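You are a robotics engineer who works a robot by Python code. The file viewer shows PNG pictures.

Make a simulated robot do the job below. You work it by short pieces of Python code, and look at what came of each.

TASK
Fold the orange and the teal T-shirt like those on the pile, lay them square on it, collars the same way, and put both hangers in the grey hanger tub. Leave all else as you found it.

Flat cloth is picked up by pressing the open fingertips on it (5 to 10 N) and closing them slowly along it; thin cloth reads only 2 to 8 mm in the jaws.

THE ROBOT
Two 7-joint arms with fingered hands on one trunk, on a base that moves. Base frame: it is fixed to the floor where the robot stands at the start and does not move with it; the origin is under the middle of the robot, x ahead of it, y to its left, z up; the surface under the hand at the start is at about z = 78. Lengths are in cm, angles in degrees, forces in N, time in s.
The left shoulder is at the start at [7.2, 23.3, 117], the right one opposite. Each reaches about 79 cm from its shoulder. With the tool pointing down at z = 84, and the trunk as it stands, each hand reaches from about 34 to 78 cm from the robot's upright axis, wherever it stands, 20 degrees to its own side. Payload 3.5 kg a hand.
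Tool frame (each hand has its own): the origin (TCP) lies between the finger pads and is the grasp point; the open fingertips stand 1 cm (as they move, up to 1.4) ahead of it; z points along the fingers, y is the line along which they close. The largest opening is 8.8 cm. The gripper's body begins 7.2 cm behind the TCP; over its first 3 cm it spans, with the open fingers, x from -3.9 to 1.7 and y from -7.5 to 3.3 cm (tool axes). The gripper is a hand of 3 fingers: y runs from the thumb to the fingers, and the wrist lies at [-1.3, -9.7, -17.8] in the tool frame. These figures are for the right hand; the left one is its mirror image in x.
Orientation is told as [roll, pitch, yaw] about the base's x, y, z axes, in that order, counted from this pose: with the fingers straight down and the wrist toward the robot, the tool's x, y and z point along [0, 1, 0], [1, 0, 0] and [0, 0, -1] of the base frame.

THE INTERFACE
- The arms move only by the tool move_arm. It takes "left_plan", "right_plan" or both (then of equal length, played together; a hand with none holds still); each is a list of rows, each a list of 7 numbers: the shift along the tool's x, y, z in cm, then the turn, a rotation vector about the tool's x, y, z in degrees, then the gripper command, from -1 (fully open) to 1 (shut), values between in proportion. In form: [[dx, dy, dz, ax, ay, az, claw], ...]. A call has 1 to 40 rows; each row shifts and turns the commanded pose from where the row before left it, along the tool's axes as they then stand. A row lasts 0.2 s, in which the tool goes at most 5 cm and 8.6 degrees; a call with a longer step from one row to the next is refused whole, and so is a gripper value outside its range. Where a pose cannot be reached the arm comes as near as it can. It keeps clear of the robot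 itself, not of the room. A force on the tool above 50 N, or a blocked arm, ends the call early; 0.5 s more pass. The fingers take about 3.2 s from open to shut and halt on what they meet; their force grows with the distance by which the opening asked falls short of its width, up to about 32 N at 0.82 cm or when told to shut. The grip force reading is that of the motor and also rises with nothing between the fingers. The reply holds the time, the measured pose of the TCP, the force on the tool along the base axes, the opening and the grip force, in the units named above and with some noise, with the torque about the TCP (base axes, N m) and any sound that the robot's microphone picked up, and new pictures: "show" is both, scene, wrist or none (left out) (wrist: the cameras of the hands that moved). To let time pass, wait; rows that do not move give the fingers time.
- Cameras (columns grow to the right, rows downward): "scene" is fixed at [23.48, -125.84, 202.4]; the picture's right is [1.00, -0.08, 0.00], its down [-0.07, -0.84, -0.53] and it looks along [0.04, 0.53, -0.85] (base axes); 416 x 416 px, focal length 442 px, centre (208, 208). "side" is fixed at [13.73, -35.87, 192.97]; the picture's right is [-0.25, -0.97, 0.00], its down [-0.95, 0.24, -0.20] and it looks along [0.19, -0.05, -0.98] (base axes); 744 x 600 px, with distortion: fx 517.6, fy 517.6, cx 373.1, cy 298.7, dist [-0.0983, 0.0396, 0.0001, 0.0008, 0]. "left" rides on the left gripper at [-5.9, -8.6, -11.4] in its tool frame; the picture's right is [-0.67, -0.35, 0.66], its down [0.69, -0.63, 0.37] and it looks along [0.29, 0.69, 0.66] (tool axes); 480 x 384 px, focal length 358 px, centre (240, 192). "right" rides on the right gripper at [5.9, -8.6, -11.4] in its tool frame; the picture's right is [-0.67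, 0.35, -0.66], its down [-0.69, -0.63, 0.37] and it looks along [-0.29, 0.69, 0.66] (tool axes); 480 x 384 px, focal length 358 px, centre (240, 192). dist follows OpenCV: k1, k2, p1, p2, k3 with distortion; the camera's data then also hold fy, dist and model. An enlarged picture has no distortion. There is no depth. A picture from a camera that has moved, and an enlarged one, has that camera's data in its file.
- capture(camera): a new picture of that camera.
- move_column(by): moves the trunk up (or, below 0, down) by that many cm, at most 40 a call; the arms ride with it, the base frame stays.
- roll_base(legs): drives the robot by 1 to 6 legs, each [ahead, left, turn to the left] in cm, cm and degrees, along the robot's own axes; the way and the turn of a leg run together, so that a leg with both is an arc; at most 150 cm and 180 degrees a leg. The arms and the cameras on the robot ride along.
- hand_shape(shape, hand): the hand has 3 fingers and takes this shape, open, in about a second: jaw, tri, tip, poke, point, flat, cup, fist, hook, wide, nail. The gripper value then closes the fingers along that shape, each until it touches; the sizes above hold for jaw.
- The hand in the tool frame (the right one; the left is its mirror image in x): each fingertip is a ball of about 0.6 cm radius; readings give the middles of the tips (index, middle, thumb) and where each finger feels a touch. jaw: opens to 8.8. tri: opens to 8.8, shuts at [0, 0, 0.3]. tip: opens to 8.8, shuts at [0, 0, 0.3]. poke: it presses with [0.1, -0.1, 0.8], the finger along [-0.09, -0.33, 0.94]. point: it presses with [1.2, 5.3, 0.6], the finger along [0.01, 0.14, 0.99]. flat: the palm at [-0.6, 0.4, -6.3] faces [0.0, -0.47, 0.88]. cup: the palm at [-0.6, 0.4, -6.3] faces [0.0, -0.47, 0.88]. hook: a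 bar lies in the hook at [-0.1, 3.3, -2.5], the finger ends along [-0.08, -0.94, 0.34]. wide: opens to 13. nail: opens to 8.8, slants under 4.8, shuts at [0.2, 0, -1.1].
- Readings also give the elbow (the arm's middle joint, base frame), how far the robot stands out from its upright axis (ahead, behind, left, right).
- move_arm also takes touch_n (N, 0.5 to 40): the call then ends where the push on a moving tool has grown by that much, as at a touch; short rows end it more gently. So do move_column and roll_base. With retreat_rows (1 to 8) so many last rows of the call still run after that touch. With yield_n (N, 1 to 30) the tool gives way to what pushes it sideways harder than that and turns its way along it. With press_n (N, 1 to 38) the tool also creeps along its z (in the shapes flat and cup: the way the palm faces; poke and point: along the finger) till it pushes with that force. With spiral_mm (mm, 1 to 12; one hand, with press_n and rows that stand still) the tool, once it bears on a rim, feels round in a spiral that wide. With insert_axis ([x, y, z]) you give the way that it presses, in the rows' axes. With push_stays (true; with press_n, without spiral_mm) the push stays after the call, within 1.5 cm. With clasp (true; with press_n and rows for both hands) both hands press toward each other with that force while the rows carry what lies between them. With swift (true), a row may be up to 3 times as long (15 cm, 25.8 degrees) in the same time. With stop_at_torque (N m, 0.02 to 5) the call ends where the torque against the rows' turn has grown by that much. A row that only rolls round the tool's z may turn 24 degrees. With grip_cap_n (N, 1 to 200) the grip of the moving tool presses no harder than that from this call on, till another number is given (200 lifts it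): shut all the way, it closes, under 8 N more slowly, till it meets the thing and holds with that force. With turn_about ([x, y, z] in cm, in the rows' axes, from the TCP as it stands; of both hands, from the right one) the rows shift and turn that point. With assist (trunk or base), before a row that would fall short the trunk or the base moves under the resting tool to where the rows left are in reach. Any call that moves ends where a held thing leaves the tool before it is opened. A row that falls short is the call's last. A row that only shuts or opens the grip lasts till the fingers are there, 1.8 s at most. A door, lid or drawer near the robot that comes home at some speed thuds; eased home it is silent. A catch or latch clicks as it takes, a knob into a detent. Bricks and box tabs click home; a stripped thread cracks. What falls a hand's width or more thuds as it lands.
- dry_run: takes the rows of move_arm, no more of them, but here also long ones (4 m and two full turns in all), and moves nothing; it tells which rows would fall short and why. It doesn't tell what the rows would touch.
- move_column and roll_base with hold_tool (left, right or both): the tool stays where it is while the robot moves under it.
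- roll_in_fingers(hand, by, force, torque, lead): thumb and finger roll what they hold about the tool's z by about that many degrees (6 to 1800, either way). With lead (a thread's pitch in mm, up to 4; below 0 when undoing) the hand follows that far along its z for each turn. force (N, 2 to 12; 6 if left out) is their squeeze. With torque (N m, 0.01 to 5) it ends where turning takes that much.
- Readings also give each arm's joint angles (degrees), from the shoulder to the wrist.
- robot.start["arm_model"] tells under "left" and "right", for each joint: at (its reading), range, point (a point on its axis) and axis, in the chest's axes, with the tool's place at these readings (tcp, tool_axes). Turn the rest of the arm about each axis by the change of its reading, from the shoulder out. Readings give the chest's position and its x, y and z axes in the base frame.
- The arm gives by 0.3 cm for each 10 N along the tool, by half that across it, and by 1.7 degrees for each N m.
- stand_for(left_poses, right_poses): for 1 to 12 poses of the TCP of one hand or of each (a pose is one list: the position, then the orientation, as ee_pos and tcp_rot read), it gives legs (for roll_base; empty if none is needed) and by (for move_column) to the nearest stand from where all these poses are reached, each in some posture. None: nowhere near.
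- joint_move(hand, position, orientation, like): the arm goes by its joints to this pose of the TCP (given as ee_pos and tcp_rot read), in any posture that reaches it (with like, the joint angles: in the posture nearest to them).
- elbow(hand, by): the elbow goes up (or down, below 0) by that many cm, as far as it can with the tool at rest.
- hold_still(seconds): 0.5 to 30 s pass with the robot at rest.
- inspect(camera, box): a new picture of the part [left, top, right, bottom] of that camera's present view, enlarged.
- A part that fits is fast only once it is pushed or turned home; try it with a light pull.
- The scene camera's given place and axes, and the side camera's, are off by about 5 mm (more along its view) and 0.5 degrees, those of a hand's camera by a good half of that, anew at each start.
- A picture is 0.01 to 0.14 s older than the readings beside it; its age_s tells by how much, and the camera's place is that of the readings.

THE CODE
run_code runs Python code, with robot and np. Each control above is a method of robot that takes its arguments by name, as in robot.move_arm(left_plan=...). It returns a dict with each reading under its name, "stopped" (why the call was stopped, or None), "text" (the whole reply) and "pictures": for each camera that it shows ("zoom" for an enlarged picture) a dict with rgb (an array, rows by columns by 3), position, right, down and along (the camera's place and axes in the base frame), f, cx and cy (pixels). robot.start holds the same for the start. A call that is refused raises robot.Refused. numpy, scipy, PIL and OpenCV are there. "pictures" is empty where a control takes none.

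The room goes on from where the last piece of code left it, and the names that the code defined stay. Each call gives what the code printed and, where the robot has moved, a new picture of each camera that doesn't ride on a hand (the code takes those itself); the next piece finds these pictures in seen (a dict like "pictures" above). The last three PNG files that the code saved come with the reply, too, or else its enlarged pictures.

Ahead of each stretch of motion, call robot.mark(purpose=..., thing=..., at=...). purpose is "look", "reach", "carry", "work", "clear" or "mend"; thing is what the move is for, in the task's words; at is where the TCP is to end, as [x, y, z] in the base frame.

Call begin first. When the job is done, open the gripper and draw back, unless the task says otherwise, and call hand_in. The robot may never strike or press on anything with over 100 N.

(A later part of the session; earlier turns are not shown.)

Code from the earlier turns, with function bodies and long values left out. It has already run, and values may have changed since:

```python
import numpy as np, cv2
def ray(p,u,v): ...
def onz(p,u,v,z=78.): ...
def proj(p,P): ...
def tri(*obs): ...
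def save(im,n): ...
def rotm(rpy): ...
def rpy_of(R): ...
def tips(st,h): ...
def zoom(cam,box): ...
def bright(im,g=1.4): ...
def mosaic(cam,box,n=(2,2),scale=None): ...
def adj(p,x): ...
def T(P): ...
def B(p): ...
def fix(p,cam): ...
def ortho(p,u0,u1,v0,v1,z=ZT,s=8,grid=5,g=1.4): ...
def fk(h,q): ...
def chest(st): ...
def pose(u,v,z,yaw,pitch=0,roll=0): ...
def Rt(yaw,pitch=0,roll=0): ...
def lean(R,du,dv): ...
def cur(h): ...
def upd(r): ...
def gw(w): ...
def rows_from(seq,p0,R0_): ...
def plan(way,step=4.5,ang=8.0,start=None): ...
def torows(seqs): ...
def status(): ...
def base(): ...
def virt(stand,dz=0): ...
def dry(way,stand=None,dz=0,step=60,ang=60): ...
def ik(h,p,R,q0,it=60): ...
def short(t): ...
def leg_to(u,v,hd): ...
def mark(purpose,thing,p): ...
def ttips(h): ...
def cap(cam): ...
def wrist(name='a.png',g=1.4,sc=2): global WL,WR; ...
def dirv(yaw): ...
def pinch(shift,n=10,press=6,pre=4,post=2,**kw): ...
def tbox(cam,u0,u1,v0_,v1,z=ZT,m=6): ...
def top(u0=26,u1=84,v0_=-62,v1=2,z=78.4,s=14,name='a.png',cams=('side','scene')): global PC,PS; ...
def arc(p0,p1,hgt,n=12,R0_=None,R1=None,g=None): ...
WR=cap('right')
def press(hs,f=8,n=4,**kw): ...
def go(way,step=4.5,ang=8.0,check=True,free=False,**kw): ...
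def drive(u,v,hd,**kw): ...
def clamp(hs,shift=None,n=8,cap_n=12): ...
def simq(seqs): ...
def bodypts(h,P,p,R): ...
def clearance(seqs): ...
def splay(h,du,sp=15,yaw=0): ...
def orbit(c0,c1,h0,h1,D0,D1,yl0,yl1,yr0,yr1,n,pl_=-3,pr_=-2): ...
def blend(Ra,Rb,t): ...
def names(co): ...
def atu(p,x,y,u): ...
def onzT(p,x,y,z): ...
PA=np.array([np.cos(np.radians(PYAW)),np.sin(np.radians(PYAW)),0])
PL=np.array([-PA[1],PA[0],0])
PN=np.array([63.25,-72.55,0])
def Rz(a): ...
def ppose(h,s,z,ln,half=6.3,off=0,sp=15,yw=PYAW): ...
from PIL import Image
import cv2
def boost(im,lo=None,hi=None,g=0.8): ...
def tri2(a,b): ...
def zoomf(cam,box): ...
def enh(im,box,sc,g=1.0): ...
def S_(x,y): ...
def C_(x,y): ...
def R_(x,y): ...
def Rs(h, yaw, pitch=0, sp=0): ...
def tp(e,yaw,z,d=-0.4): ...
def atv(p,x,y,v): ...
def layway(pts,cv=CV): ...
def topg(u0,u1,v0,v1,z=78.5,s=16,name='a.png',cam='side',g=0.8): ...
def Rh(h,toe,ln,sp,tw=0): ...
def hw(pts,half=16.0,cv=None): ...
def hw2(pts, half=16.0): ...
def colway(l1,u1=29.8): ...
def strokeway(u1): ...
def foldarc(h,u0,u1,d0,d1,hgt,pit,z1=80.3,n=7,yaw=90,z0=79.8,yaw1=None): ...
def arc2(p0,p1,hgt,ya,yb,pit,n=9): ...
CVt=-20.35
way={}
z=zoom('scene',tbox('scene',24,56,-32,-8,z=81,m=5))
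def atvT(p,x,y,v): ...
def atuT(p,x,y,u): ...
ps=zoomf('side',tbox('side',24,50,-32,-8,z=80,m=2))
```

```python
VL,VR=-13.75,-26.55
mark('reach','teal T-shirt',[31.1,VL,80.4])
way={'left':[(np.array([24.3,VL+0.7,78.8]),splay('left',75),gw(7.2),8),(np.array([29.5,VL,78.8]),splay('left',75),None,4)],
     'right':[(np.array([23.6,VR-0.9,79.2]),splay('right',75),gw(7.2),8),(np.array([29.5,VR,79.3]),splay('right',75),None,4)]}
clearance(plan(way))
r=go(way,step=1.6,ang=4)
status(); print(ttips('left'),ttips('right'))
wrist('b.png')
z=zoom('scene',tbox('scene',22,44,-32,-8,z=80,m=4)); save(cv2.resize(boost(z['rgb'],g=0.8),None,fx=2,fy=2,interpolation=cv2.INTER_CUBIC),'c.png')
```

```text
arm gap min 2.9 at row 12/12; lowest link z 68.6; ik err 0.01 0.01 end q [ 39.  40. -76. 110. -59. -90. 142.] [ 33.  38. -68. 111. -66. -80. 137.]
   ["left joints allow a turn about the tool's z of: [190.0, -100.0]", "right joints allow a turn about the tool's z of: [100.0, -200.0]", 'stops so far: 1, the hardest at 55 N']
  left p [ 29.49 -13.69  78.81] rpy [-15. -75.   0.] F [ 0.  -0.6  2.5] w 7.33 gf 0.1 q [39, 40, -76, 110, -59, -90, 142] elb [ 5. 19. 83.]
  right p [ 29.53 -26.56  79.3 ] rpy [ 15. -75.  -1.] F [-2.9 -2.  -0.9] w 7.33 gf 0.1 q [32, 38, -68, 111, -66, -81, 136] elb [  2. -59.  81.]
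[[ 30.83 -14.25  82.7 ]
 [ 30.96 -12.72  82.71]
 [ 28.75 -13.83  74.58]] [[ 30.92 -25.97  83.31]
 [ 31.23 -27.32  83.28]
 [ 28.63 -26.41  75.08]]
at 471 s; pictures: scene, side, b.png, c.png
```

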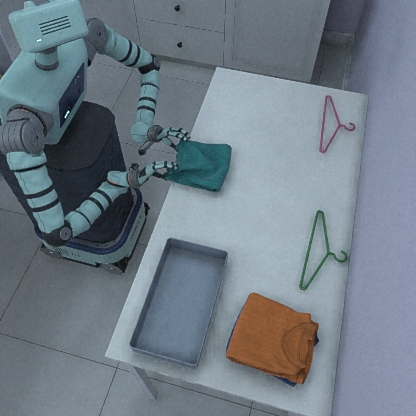

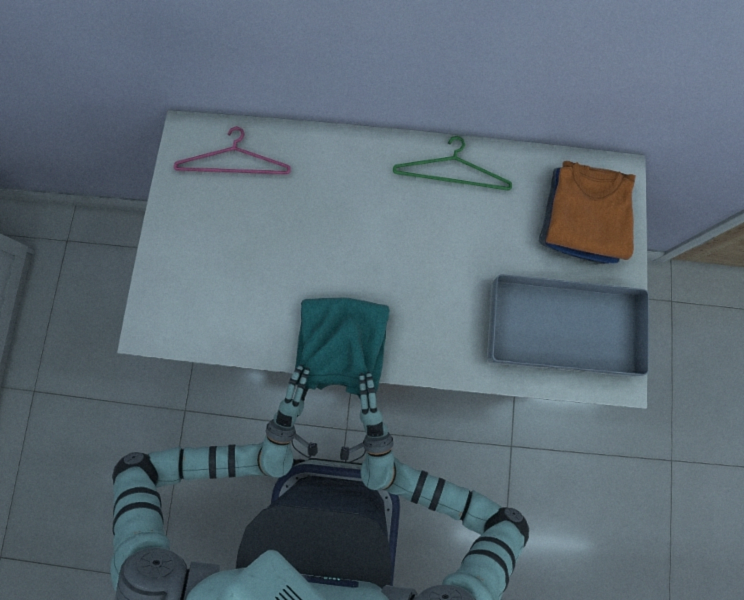

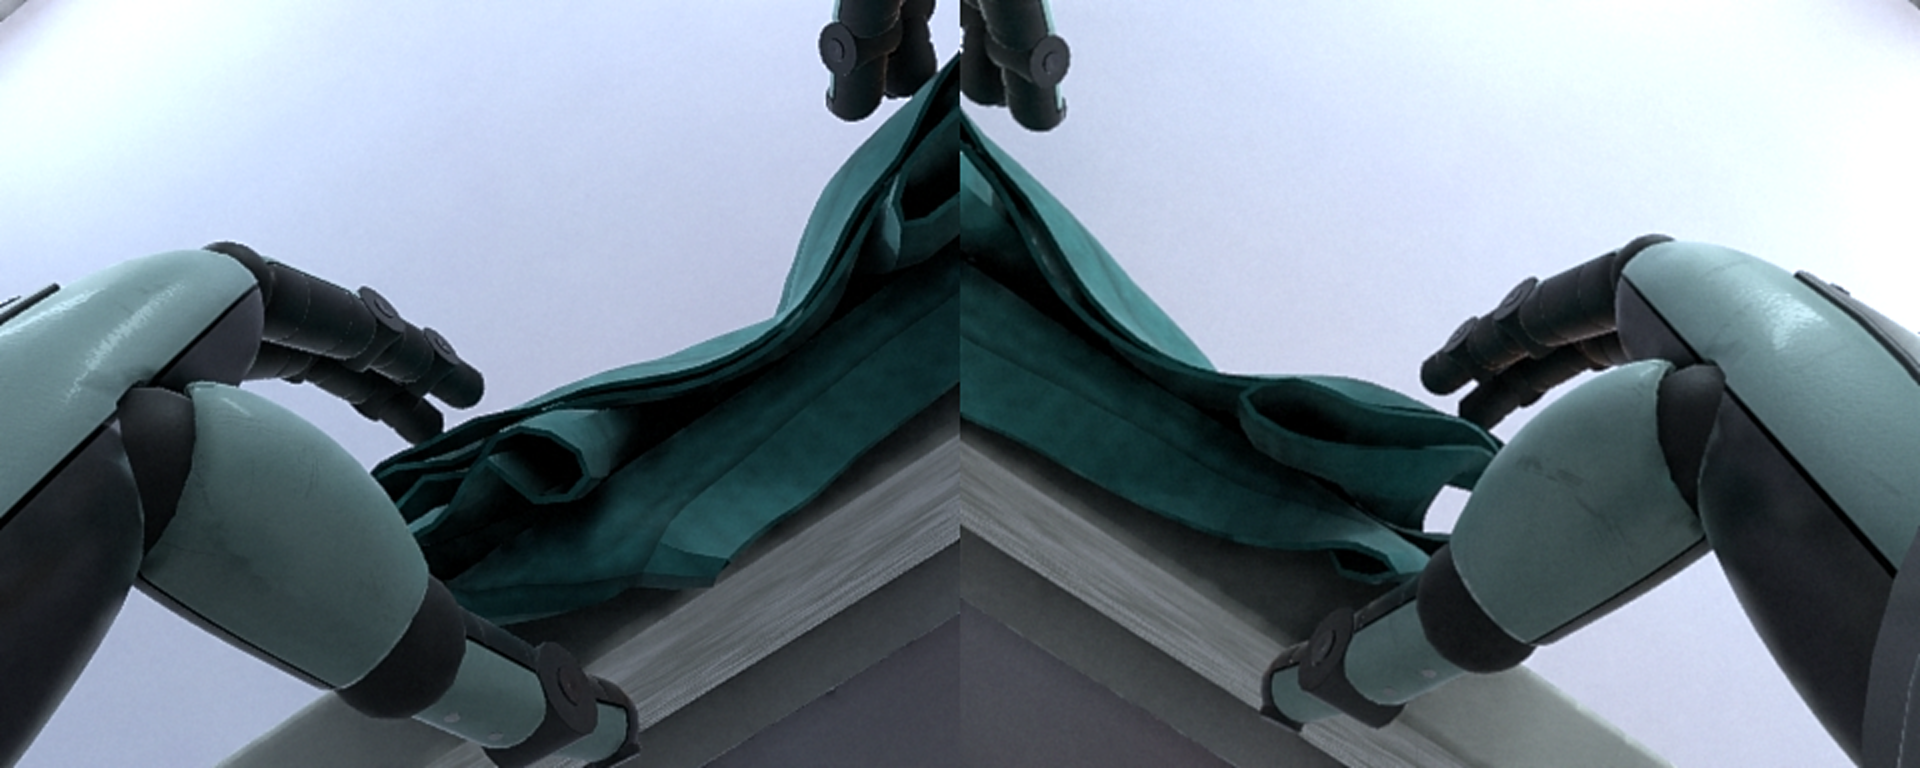

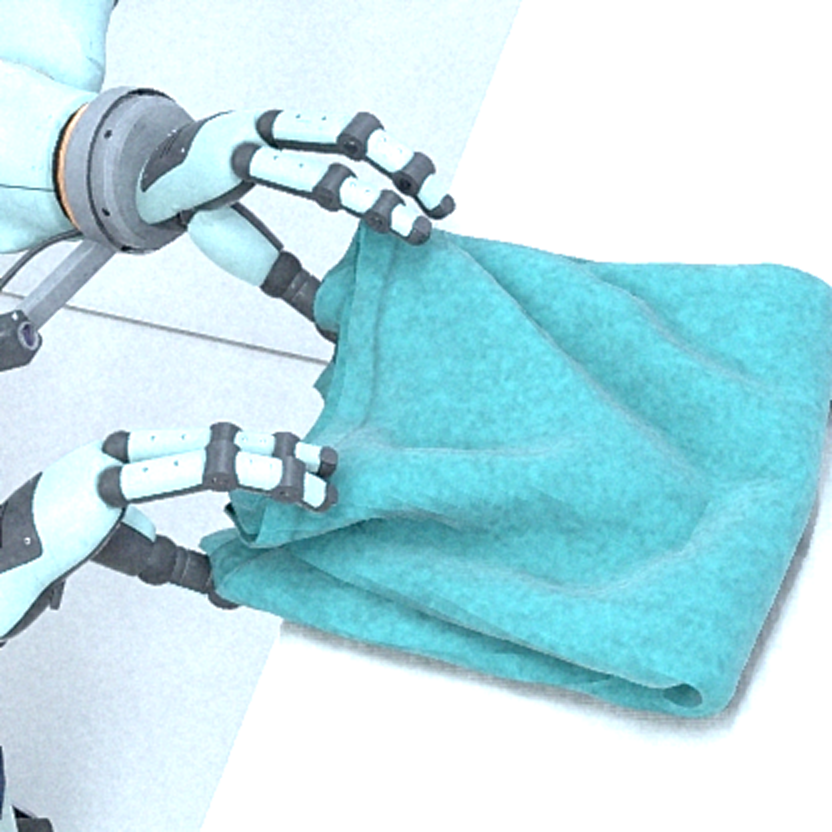

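```python
way={}
for h,v in (('left',VL),('right',VR)):
    way[h]=[(np.array([29.7,v,82.0]),splay(h,73),gw(5.0),6),(np.array([31.4,v,82.1]),splay(h,69),gw(4.8),3),(np.array([31.1,v,80.7]),splay(h,68),1.0,10),(None,None,1.0,2)]
r=go(way,step=1.6,ang=4,grip_cap_n=18)
status(); print(ttips('left'),ttips('right'))
topg(18,56,-40,0,z=79.5,s=20,name='a.png')
wrist('b.png')
z=zoom('scene',tbox('scene',22,44,-32,-8,z=80,m=4)); save(cv2.resize(boost(z['rgb'],g=0.8),None,fx=2,fy=2,interpolation=cv2.INTER_CUBIC),'c.png')
```

```text
["left joints allow a turn about the tool's z of: [190.0, -90.0]", "right joints allow a turn about the tool's z of: [90.0, -190.0]", 'stops so far: 1, the hardest at 55 N']
  left p [ 31.11 -13.78  80.69] rpy [-15. -68.   1.] F [ 0.3 -1.3  2.2] w 0.78 gf 17.9 q [41, 42, -72, 117, -48, -86, 133] elb [ 6. 20. 84.]
  right p [ 31.05 -26.58  80.71] rpy [ 15. -68.   0.] F [-2.6  1.3  0.5] w 1.04 gf 18.5 q [34, 39, -65, 117, -55, -76, 128] elb [  3. -60.  82.]
[[ 31.64 -14.11  81.32]
 [ 31.81 -12.94  81.28]
 [ 30.91 -13.88  79.95]] [[ 31.63 -25.92  81.6 ]
 [ 31.81 -27.42  81.41]
 [ 30.84 -26.33  80.05]]
at 476 s; pictures: scene, side, a.png, b.png, c.png
```

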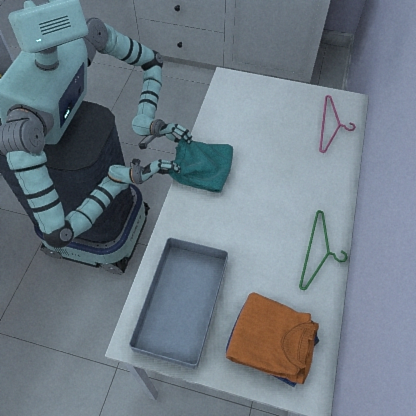

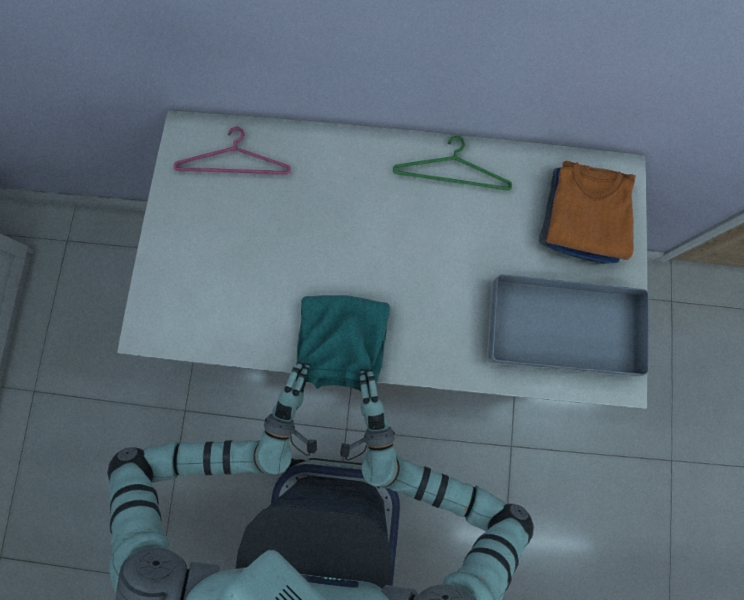

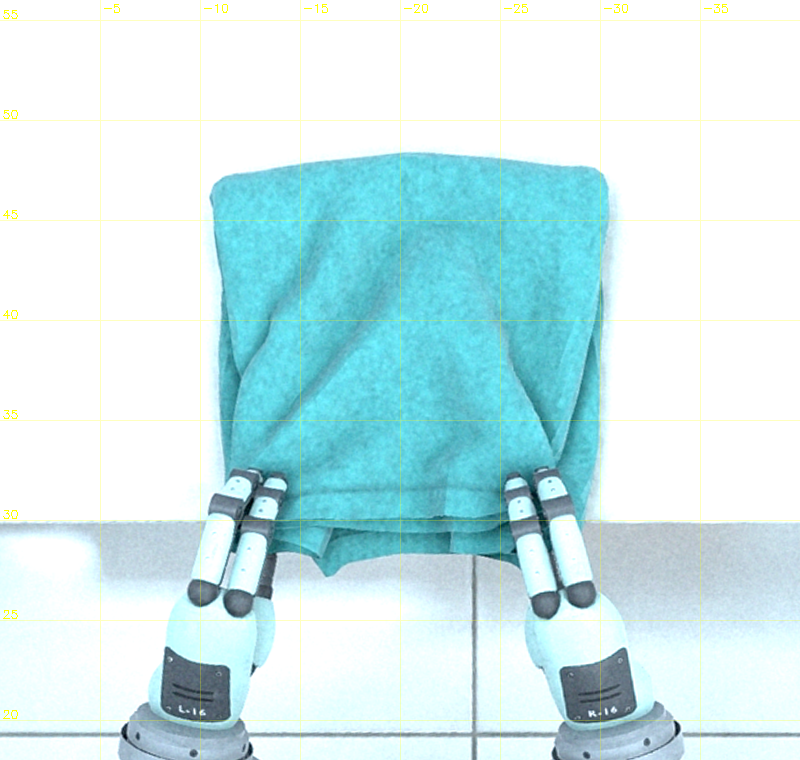

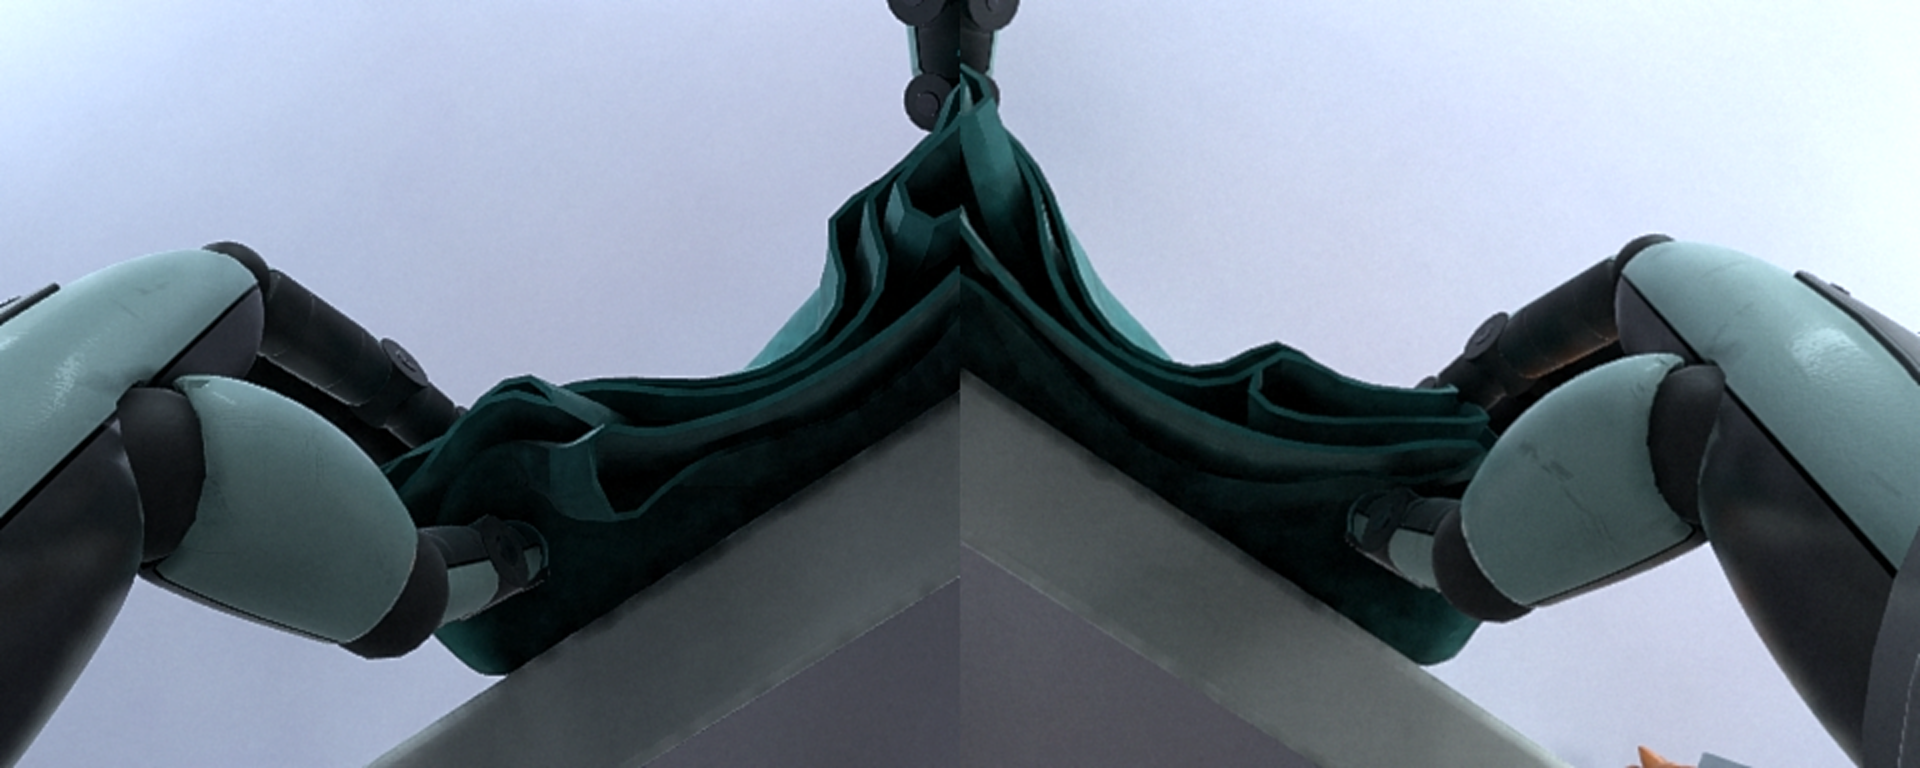

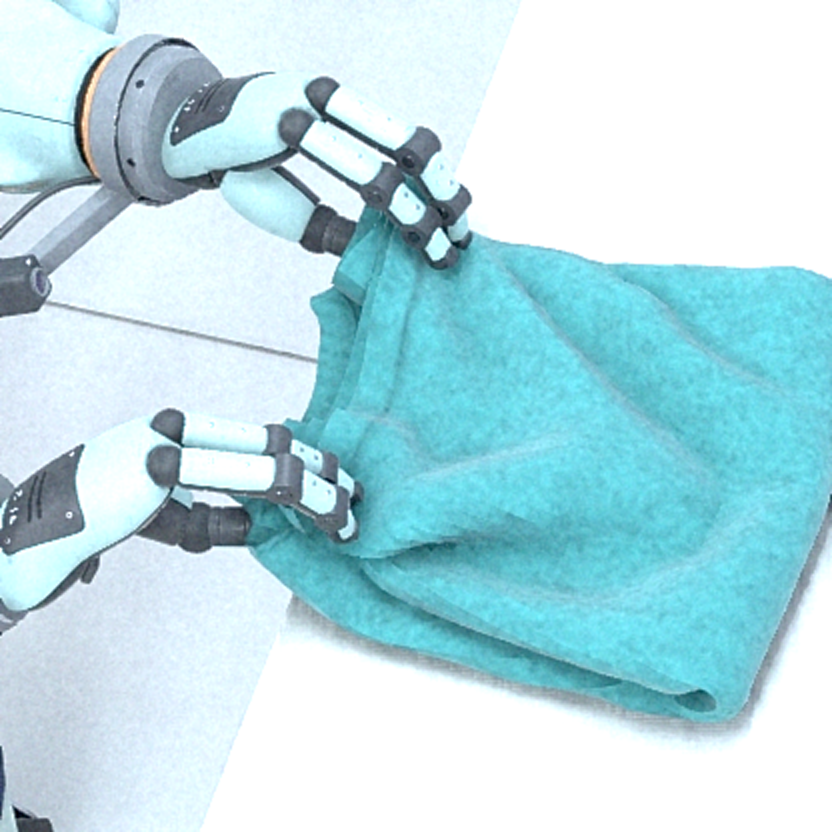

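```python
mark('carry','teal T-shirt',np.array([79,-74.9,88]))
way={}
for h,v in (('left',VL),('right',VR)):
    way[h]=[(np.array([u,v,z]),splay(h,ln),None) for u,z,ln in [(31.9,85,60),(34.0,90.2,45),(36.5,95.3,28),(37.6,101,15),(37.9,109,8)]]
clearance(plan(way))
r=go(way,step=2.5,ang=6)
status()
wrist('b.png')
z=zoom('scene',tbox('scene',28,48,-32,-8,z=99,m=14)); save(cv2.resize(boost(z['rgb'],g=0.8),None,fx=2,fy=2,interpolation=cv2.INTER_CUBIC),'c.png')
top(54,92,-92,-56,83.5,16,'a.png')
```

```text
arm gap min 2.9 at row 1/11; lowest link z 76.3; ik err 0.01 0.01 end q [  90.   40.  -26.  107.  101. -133.  115.] [  86.   29.  -15.  107.  103. -151.  120.]
   ["left joints allow a turn about the tool's z of: [130.0, -80.0]", "right joints allow a turn about the tool's z of: [80.0, -130.0]", 'stops so far: 1, the hardest at 55 N']
  left p [ 37.93 -13.84 109.01] rpy [-15.  -8.  -0.] F [-1.   0.8  0.3] w 0.37 gf 17.8 q [93, 44, -30, 108, 102, -128, 114] elb [ 21.  14. 106.]
  right p [ 37.95 -26.56 108.97] rpy [15. -8. -0.] F [-1.4 -0.3 -0.5] w 0.59 gf 17.9 q [90, 37, -23, 108, 102, -140, 118] elb [ 22. -52. 104.]
at 480 s; pictures: scene, side, b.png, c.png, a.png
```

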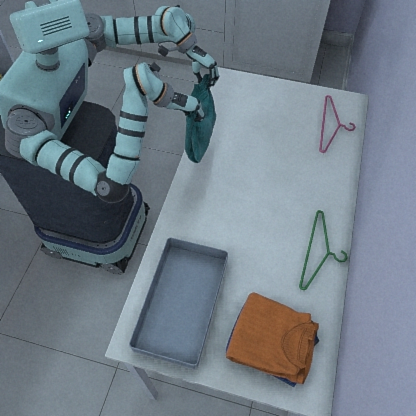

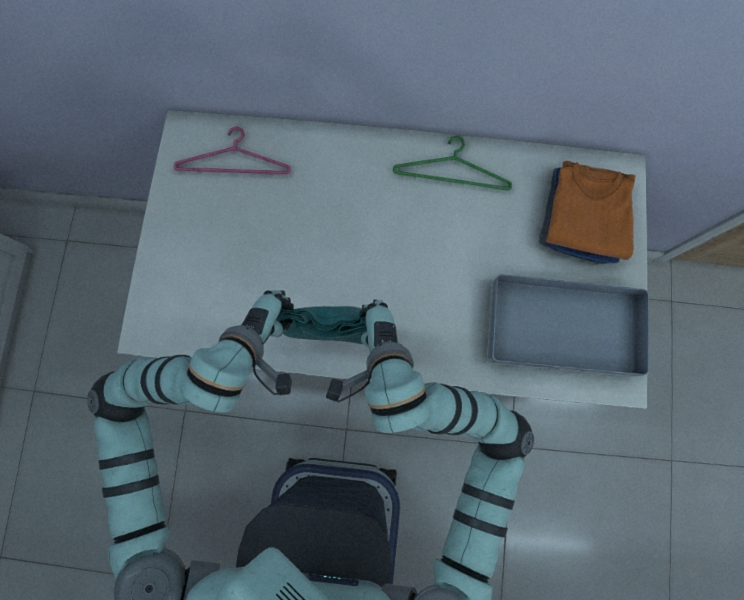

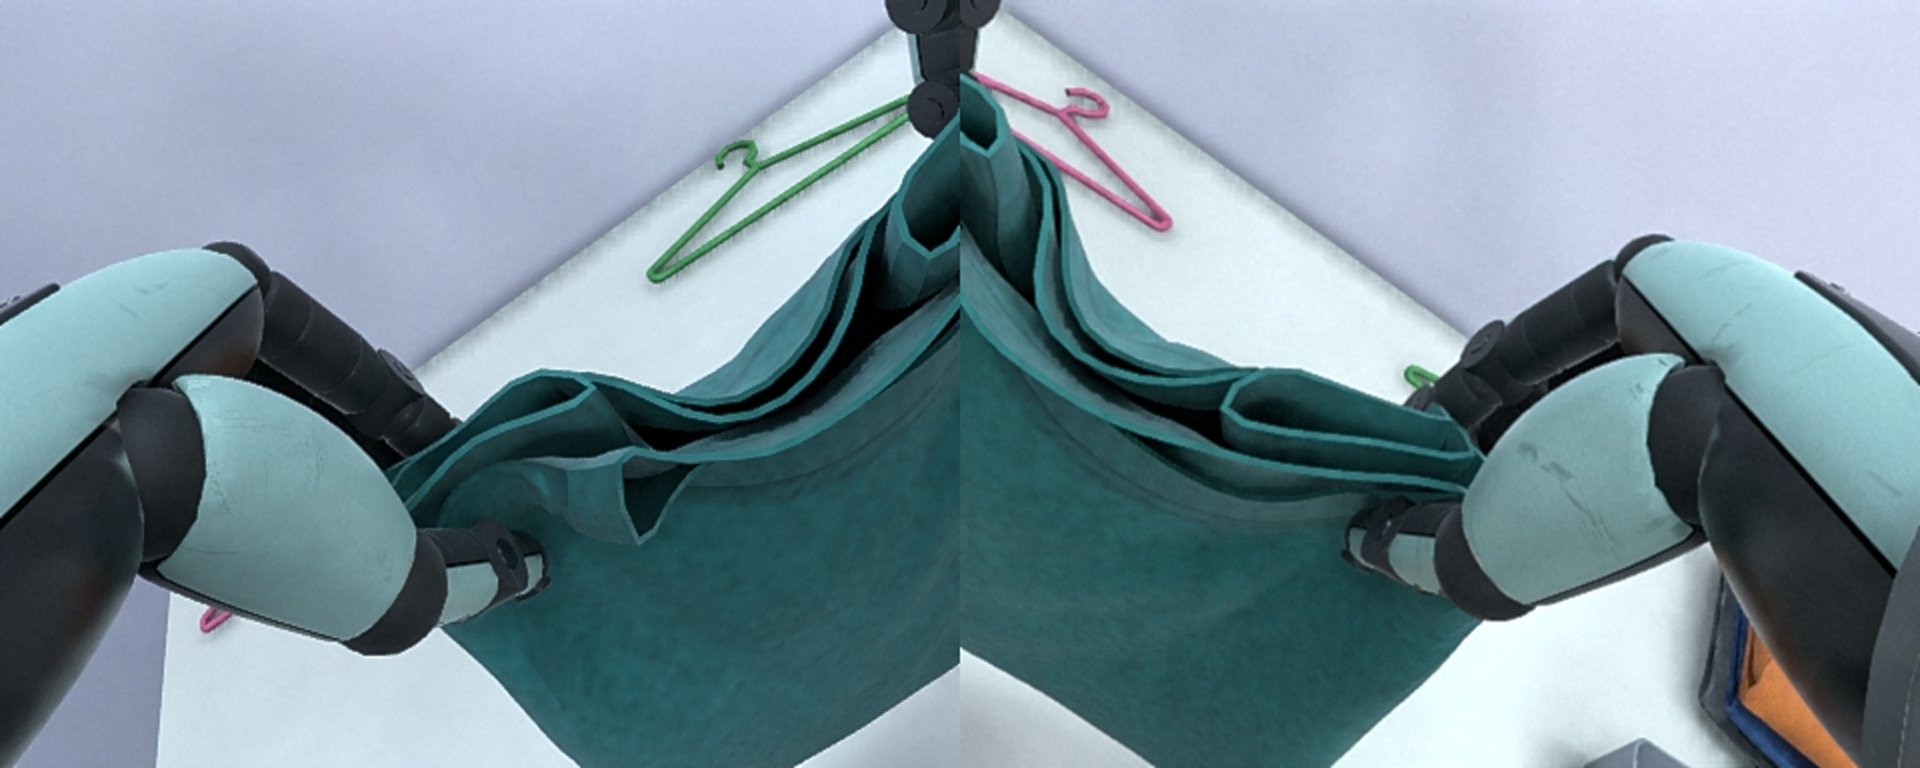

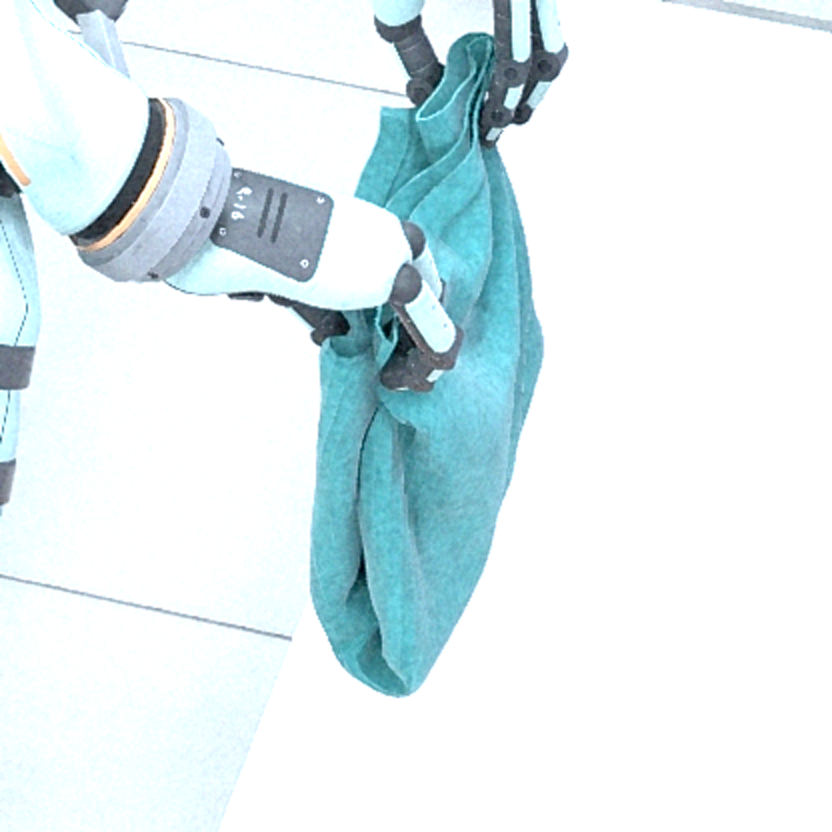

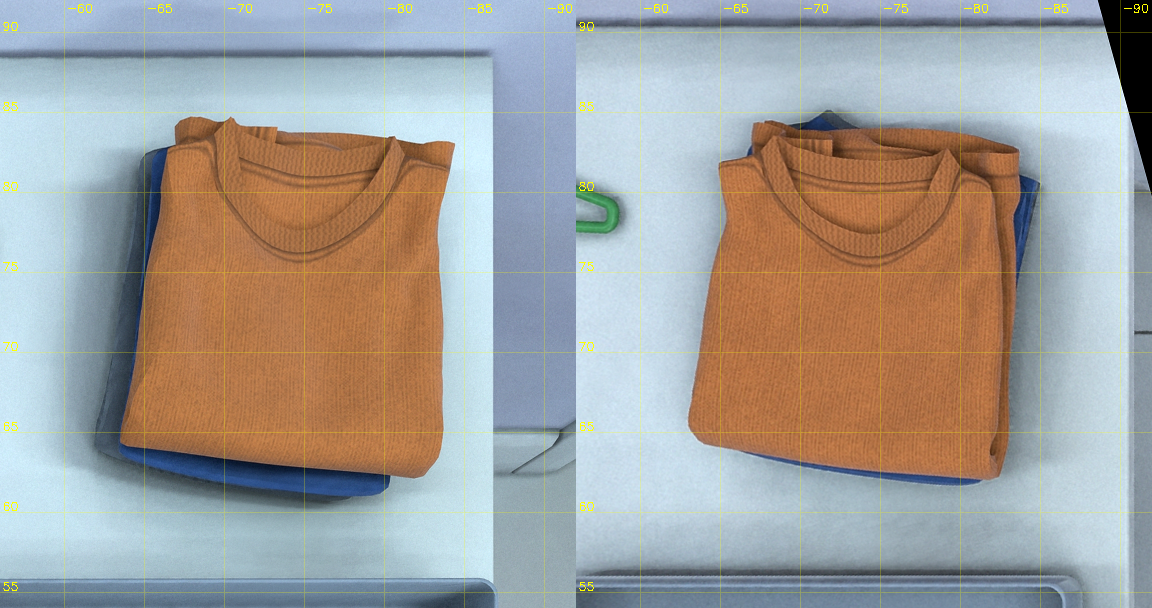

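```python
r=drive(5.3,-65.0,-8)
status(); print(base())
wrist('b.png')
z=zoom('scene',tbox('scene',55,86,-85,-62,z=95,m=14)); save(cv2.resize(bright(z['rgb'],1.6),None,fx=2,fy=2,interpolation=cv2.INTER_CUBIC),'c.png'); zf=fix(z,'scene')
ps=zoomf('side',tbox('side',54,86,-88,-60,z=92,m=8)); Image.fromarray(bright(ps['rgb'],1.6)).save('a.png')
```

```text
drive [ 26.9 -43.2  -8. ] None [  4.87 -64.09  -8.19]
  left p [ 61.66 -66.13 108.96] rpy [-15.  -8.  -9.] F [-1.5 -0.1  1.2] w 0.37 gf 18.2 q [93, 44, -30, 108, 102, -128, 114] elb [ 49. -36. 106.]
  right p [ 59.86 -78.67 108.94] rpy [15. -8. -8.] F [-2.8  0.4 -1.4] w 0.59 gf 18.1 q [90, 37, -23, 107, 103, -140, 118] elb [  40. -101.  104.]
[  4.87 -64.09  -8.19]
at 484 s; pictures: scene, side, b.png, c.png, a.png
```

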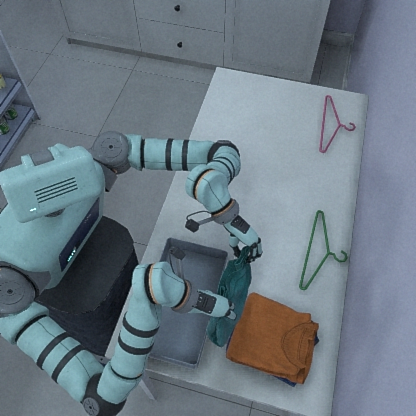

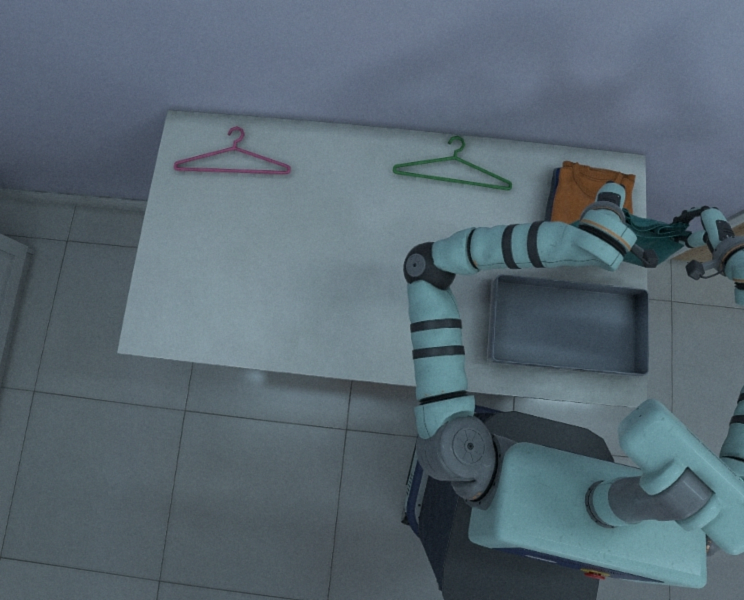

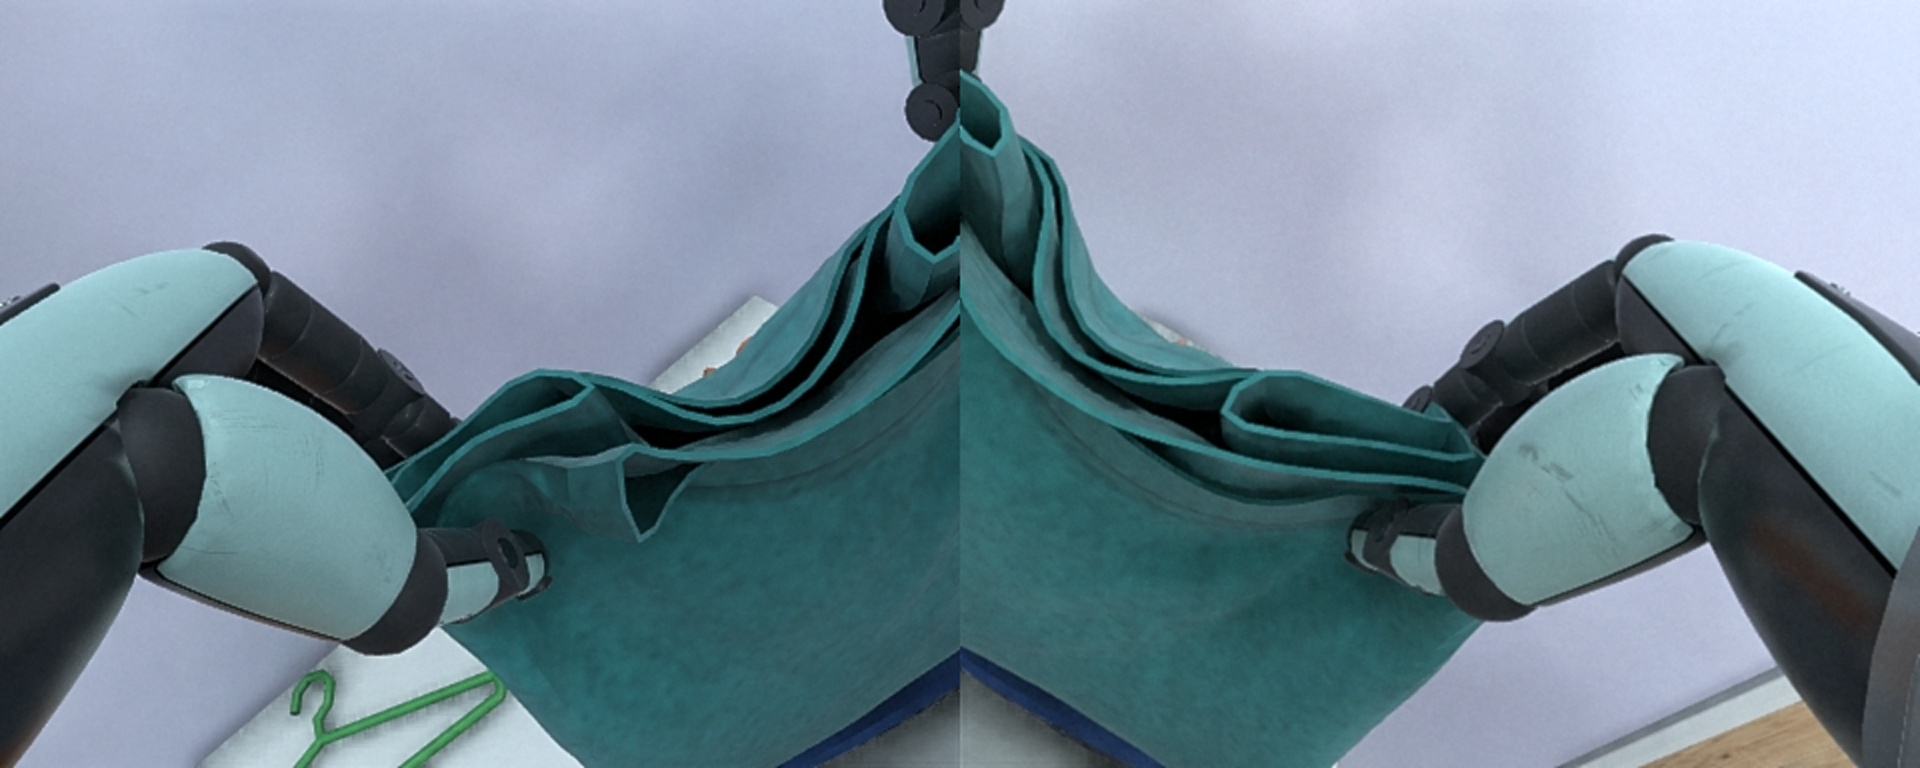

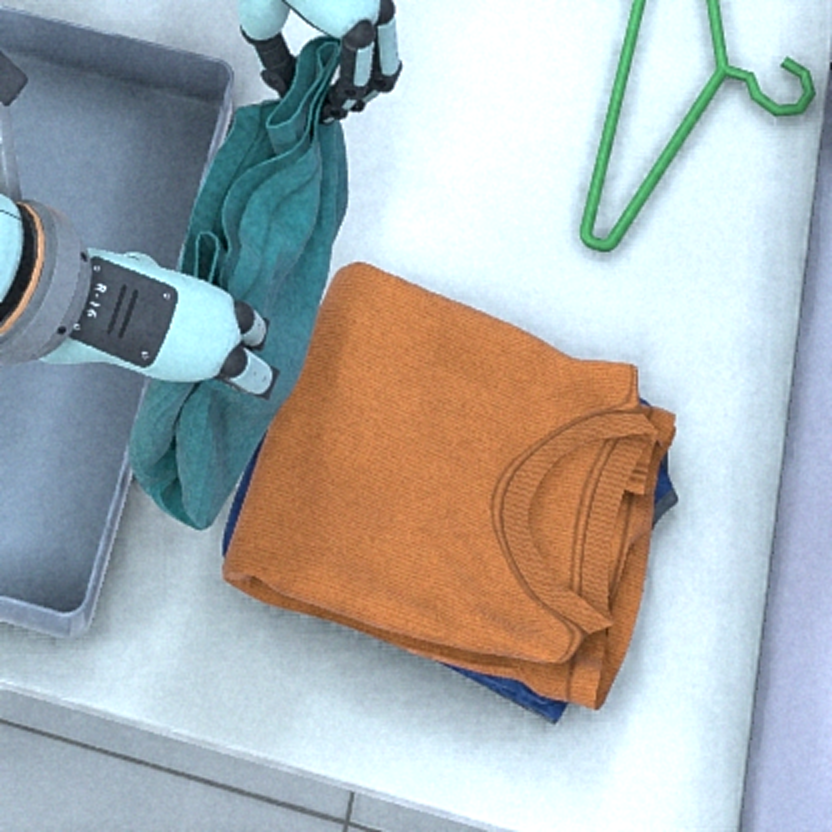

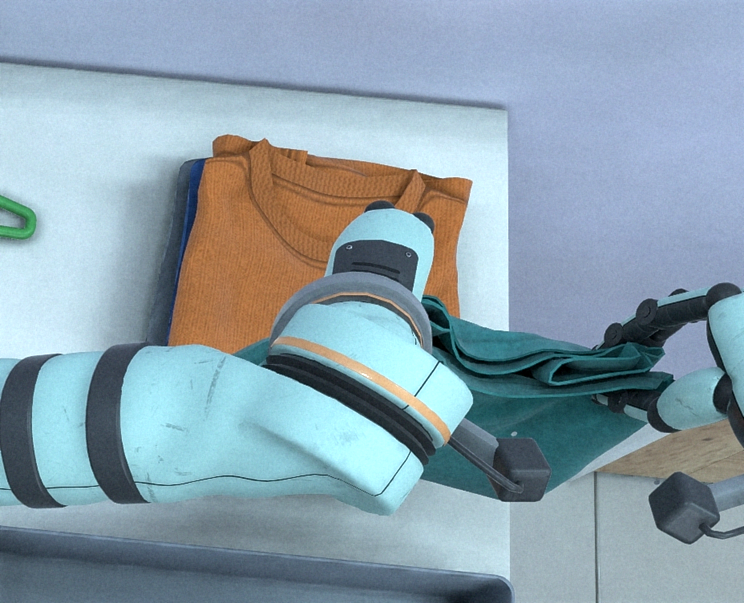

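```python
def sl(p):
    d=np.array(p)-PN; return np.array([d@PA,d@PL,p[2]]).round(1)
for x,y in [(205,528),(175,520),(133,462)]:
    print('teal bottom', [sl(atvT(zf,x/2,y/2,v)) for v in (-81,-82)])
print('hands',sl(cur('left')[0]),sl(cur('right')[0]))
# wrist view of the bottom fold
print('L wrist', [sl(atuT(WL,x/2,y/2,u)) for x,y in [(790,762),(955,655)] for u in (59,)])
# orange top by two views (ortho picks at z=83.5)
def two(a,b,z=83.5):
    os_=T(np.array(PS['position'])); oc=T(np.array(PC['position']))
    A=np.zeros((3,3)); bb=np.zeros(3)
    for o,q in((os_,a),(oc,b)):
        d=np.array([*q,z])-o; d/=np.linalg.norm(d); M=np.eye(3)-np.outer(d,d); A+=M; bb+=M@o
    return np.linalg.solve(A,bb)
def px(x,y): return (92-y/16,-56-(x%576)/16)
for n,a,b in [('collar front',(300,261),(872,265)),('L shoulder',(167,147),(719,162)),('L collar tip',(231,118),(779,136)),('R collar tip',(394,137),(950,149)),('L hem',(178,120),(754,123)),('R hem',(454,143),(1018,151)),('near L',(121,442),(697,438)),('near R',(428,476),(995,478))]:
    print(n,sl(two(px(*a),px(*b))))
```

```text
teal bottom [array([-1.2, -8.7, 87.2]), array([-0.9, -9.7, 91.2])]
teal bottom [array([-2.8, -8.9, 87.1]), array([-2.5, -9.9, 91.1])]
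teal bottom [array([-5.1, -9.2, 95.9]), array([ -4.6, -10.2,  99.6])]
hands [ -2.5   6.1 109. ] [ -2.5  -6.5 108.9]
L wrist [array([-4.9,  4.6, 96.1]), array([-4.1, -1.4, 94. ])]
collar front [12.4 -0.3 83.9]
L shoulder [17.2  9.3 85.6]
L collar tip [19.3  5.8 86. ]
R collar tip [20.  -4.5 85.3]
L hem [20.2  8.3 83.6]
R hem [20.6 -8.5 84.6]
near L [ 0.   9.1 83.4]
near R [ 0.2 -9.9 84.2]
at 484 s; pictures: none, as the robot has not moved
```

```python
way={h:[ppose(h,s,z,ln,6.4,0.25,yw=-8)+(None,) for s,z,ln in [(-0.3,105.2,6),(0.7,102.2,4),(3.8,101.2,2),(7.6,99.6,0),(10.9,96.9,0),(13.3,93.8,-2)]] for h in('left','right')}
clearance(plan(way))
r=go(way,step=2.0,ang=6)
status()
top(52,92,-92,-55,84.5,14,'a.png')
wrist('b.png')
z=zoom('scene',tbox('scene',58,86,-85,-62,z=88,m=6)); save(cv2.resize(bright(z['rgb'],1.6),None,fx=2,fy=2,interpolation=cv2.INTER_CUBIC),'c.png'); zf=fix(z,'scene')
```

```text
arm gap min 2.9 at row 2/6; lowest link z 92.0; ik err 0.01 0.01 end q [ 86.  26. -27.  62.  71. -96.  70.] [  85.   20.  -19.   61.   65. -100.   67.]
   ["left joints allow a turn about the tool's z of: [60.0, -50.0]", "right joints allow a turn about the tool's z of: [50.0, -60.0]", 'stops so far: 1, the hardest at 55 N']
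  left p [ 77.31 -67.72  93.83] rpy [-15.   2.  -8.] F [-1.2 -0.1  1.2] w 0.37 gf 17.7 q [86, 28, -29, 64, 73, -97, 71] elb [ 49. -43. 100.]
  right p [ 75.54 -80.46  93.8 ] rpy [15.  2. -8.] F [ 0.4  0.4 -0.8] w 0.55 gf 18.1 q [85, 22, -22, 63, 67, -100, 70] elb [ 41. -95.  99.]
at 488 s; pictures: scene, side, a.png, b.png, c.png
```

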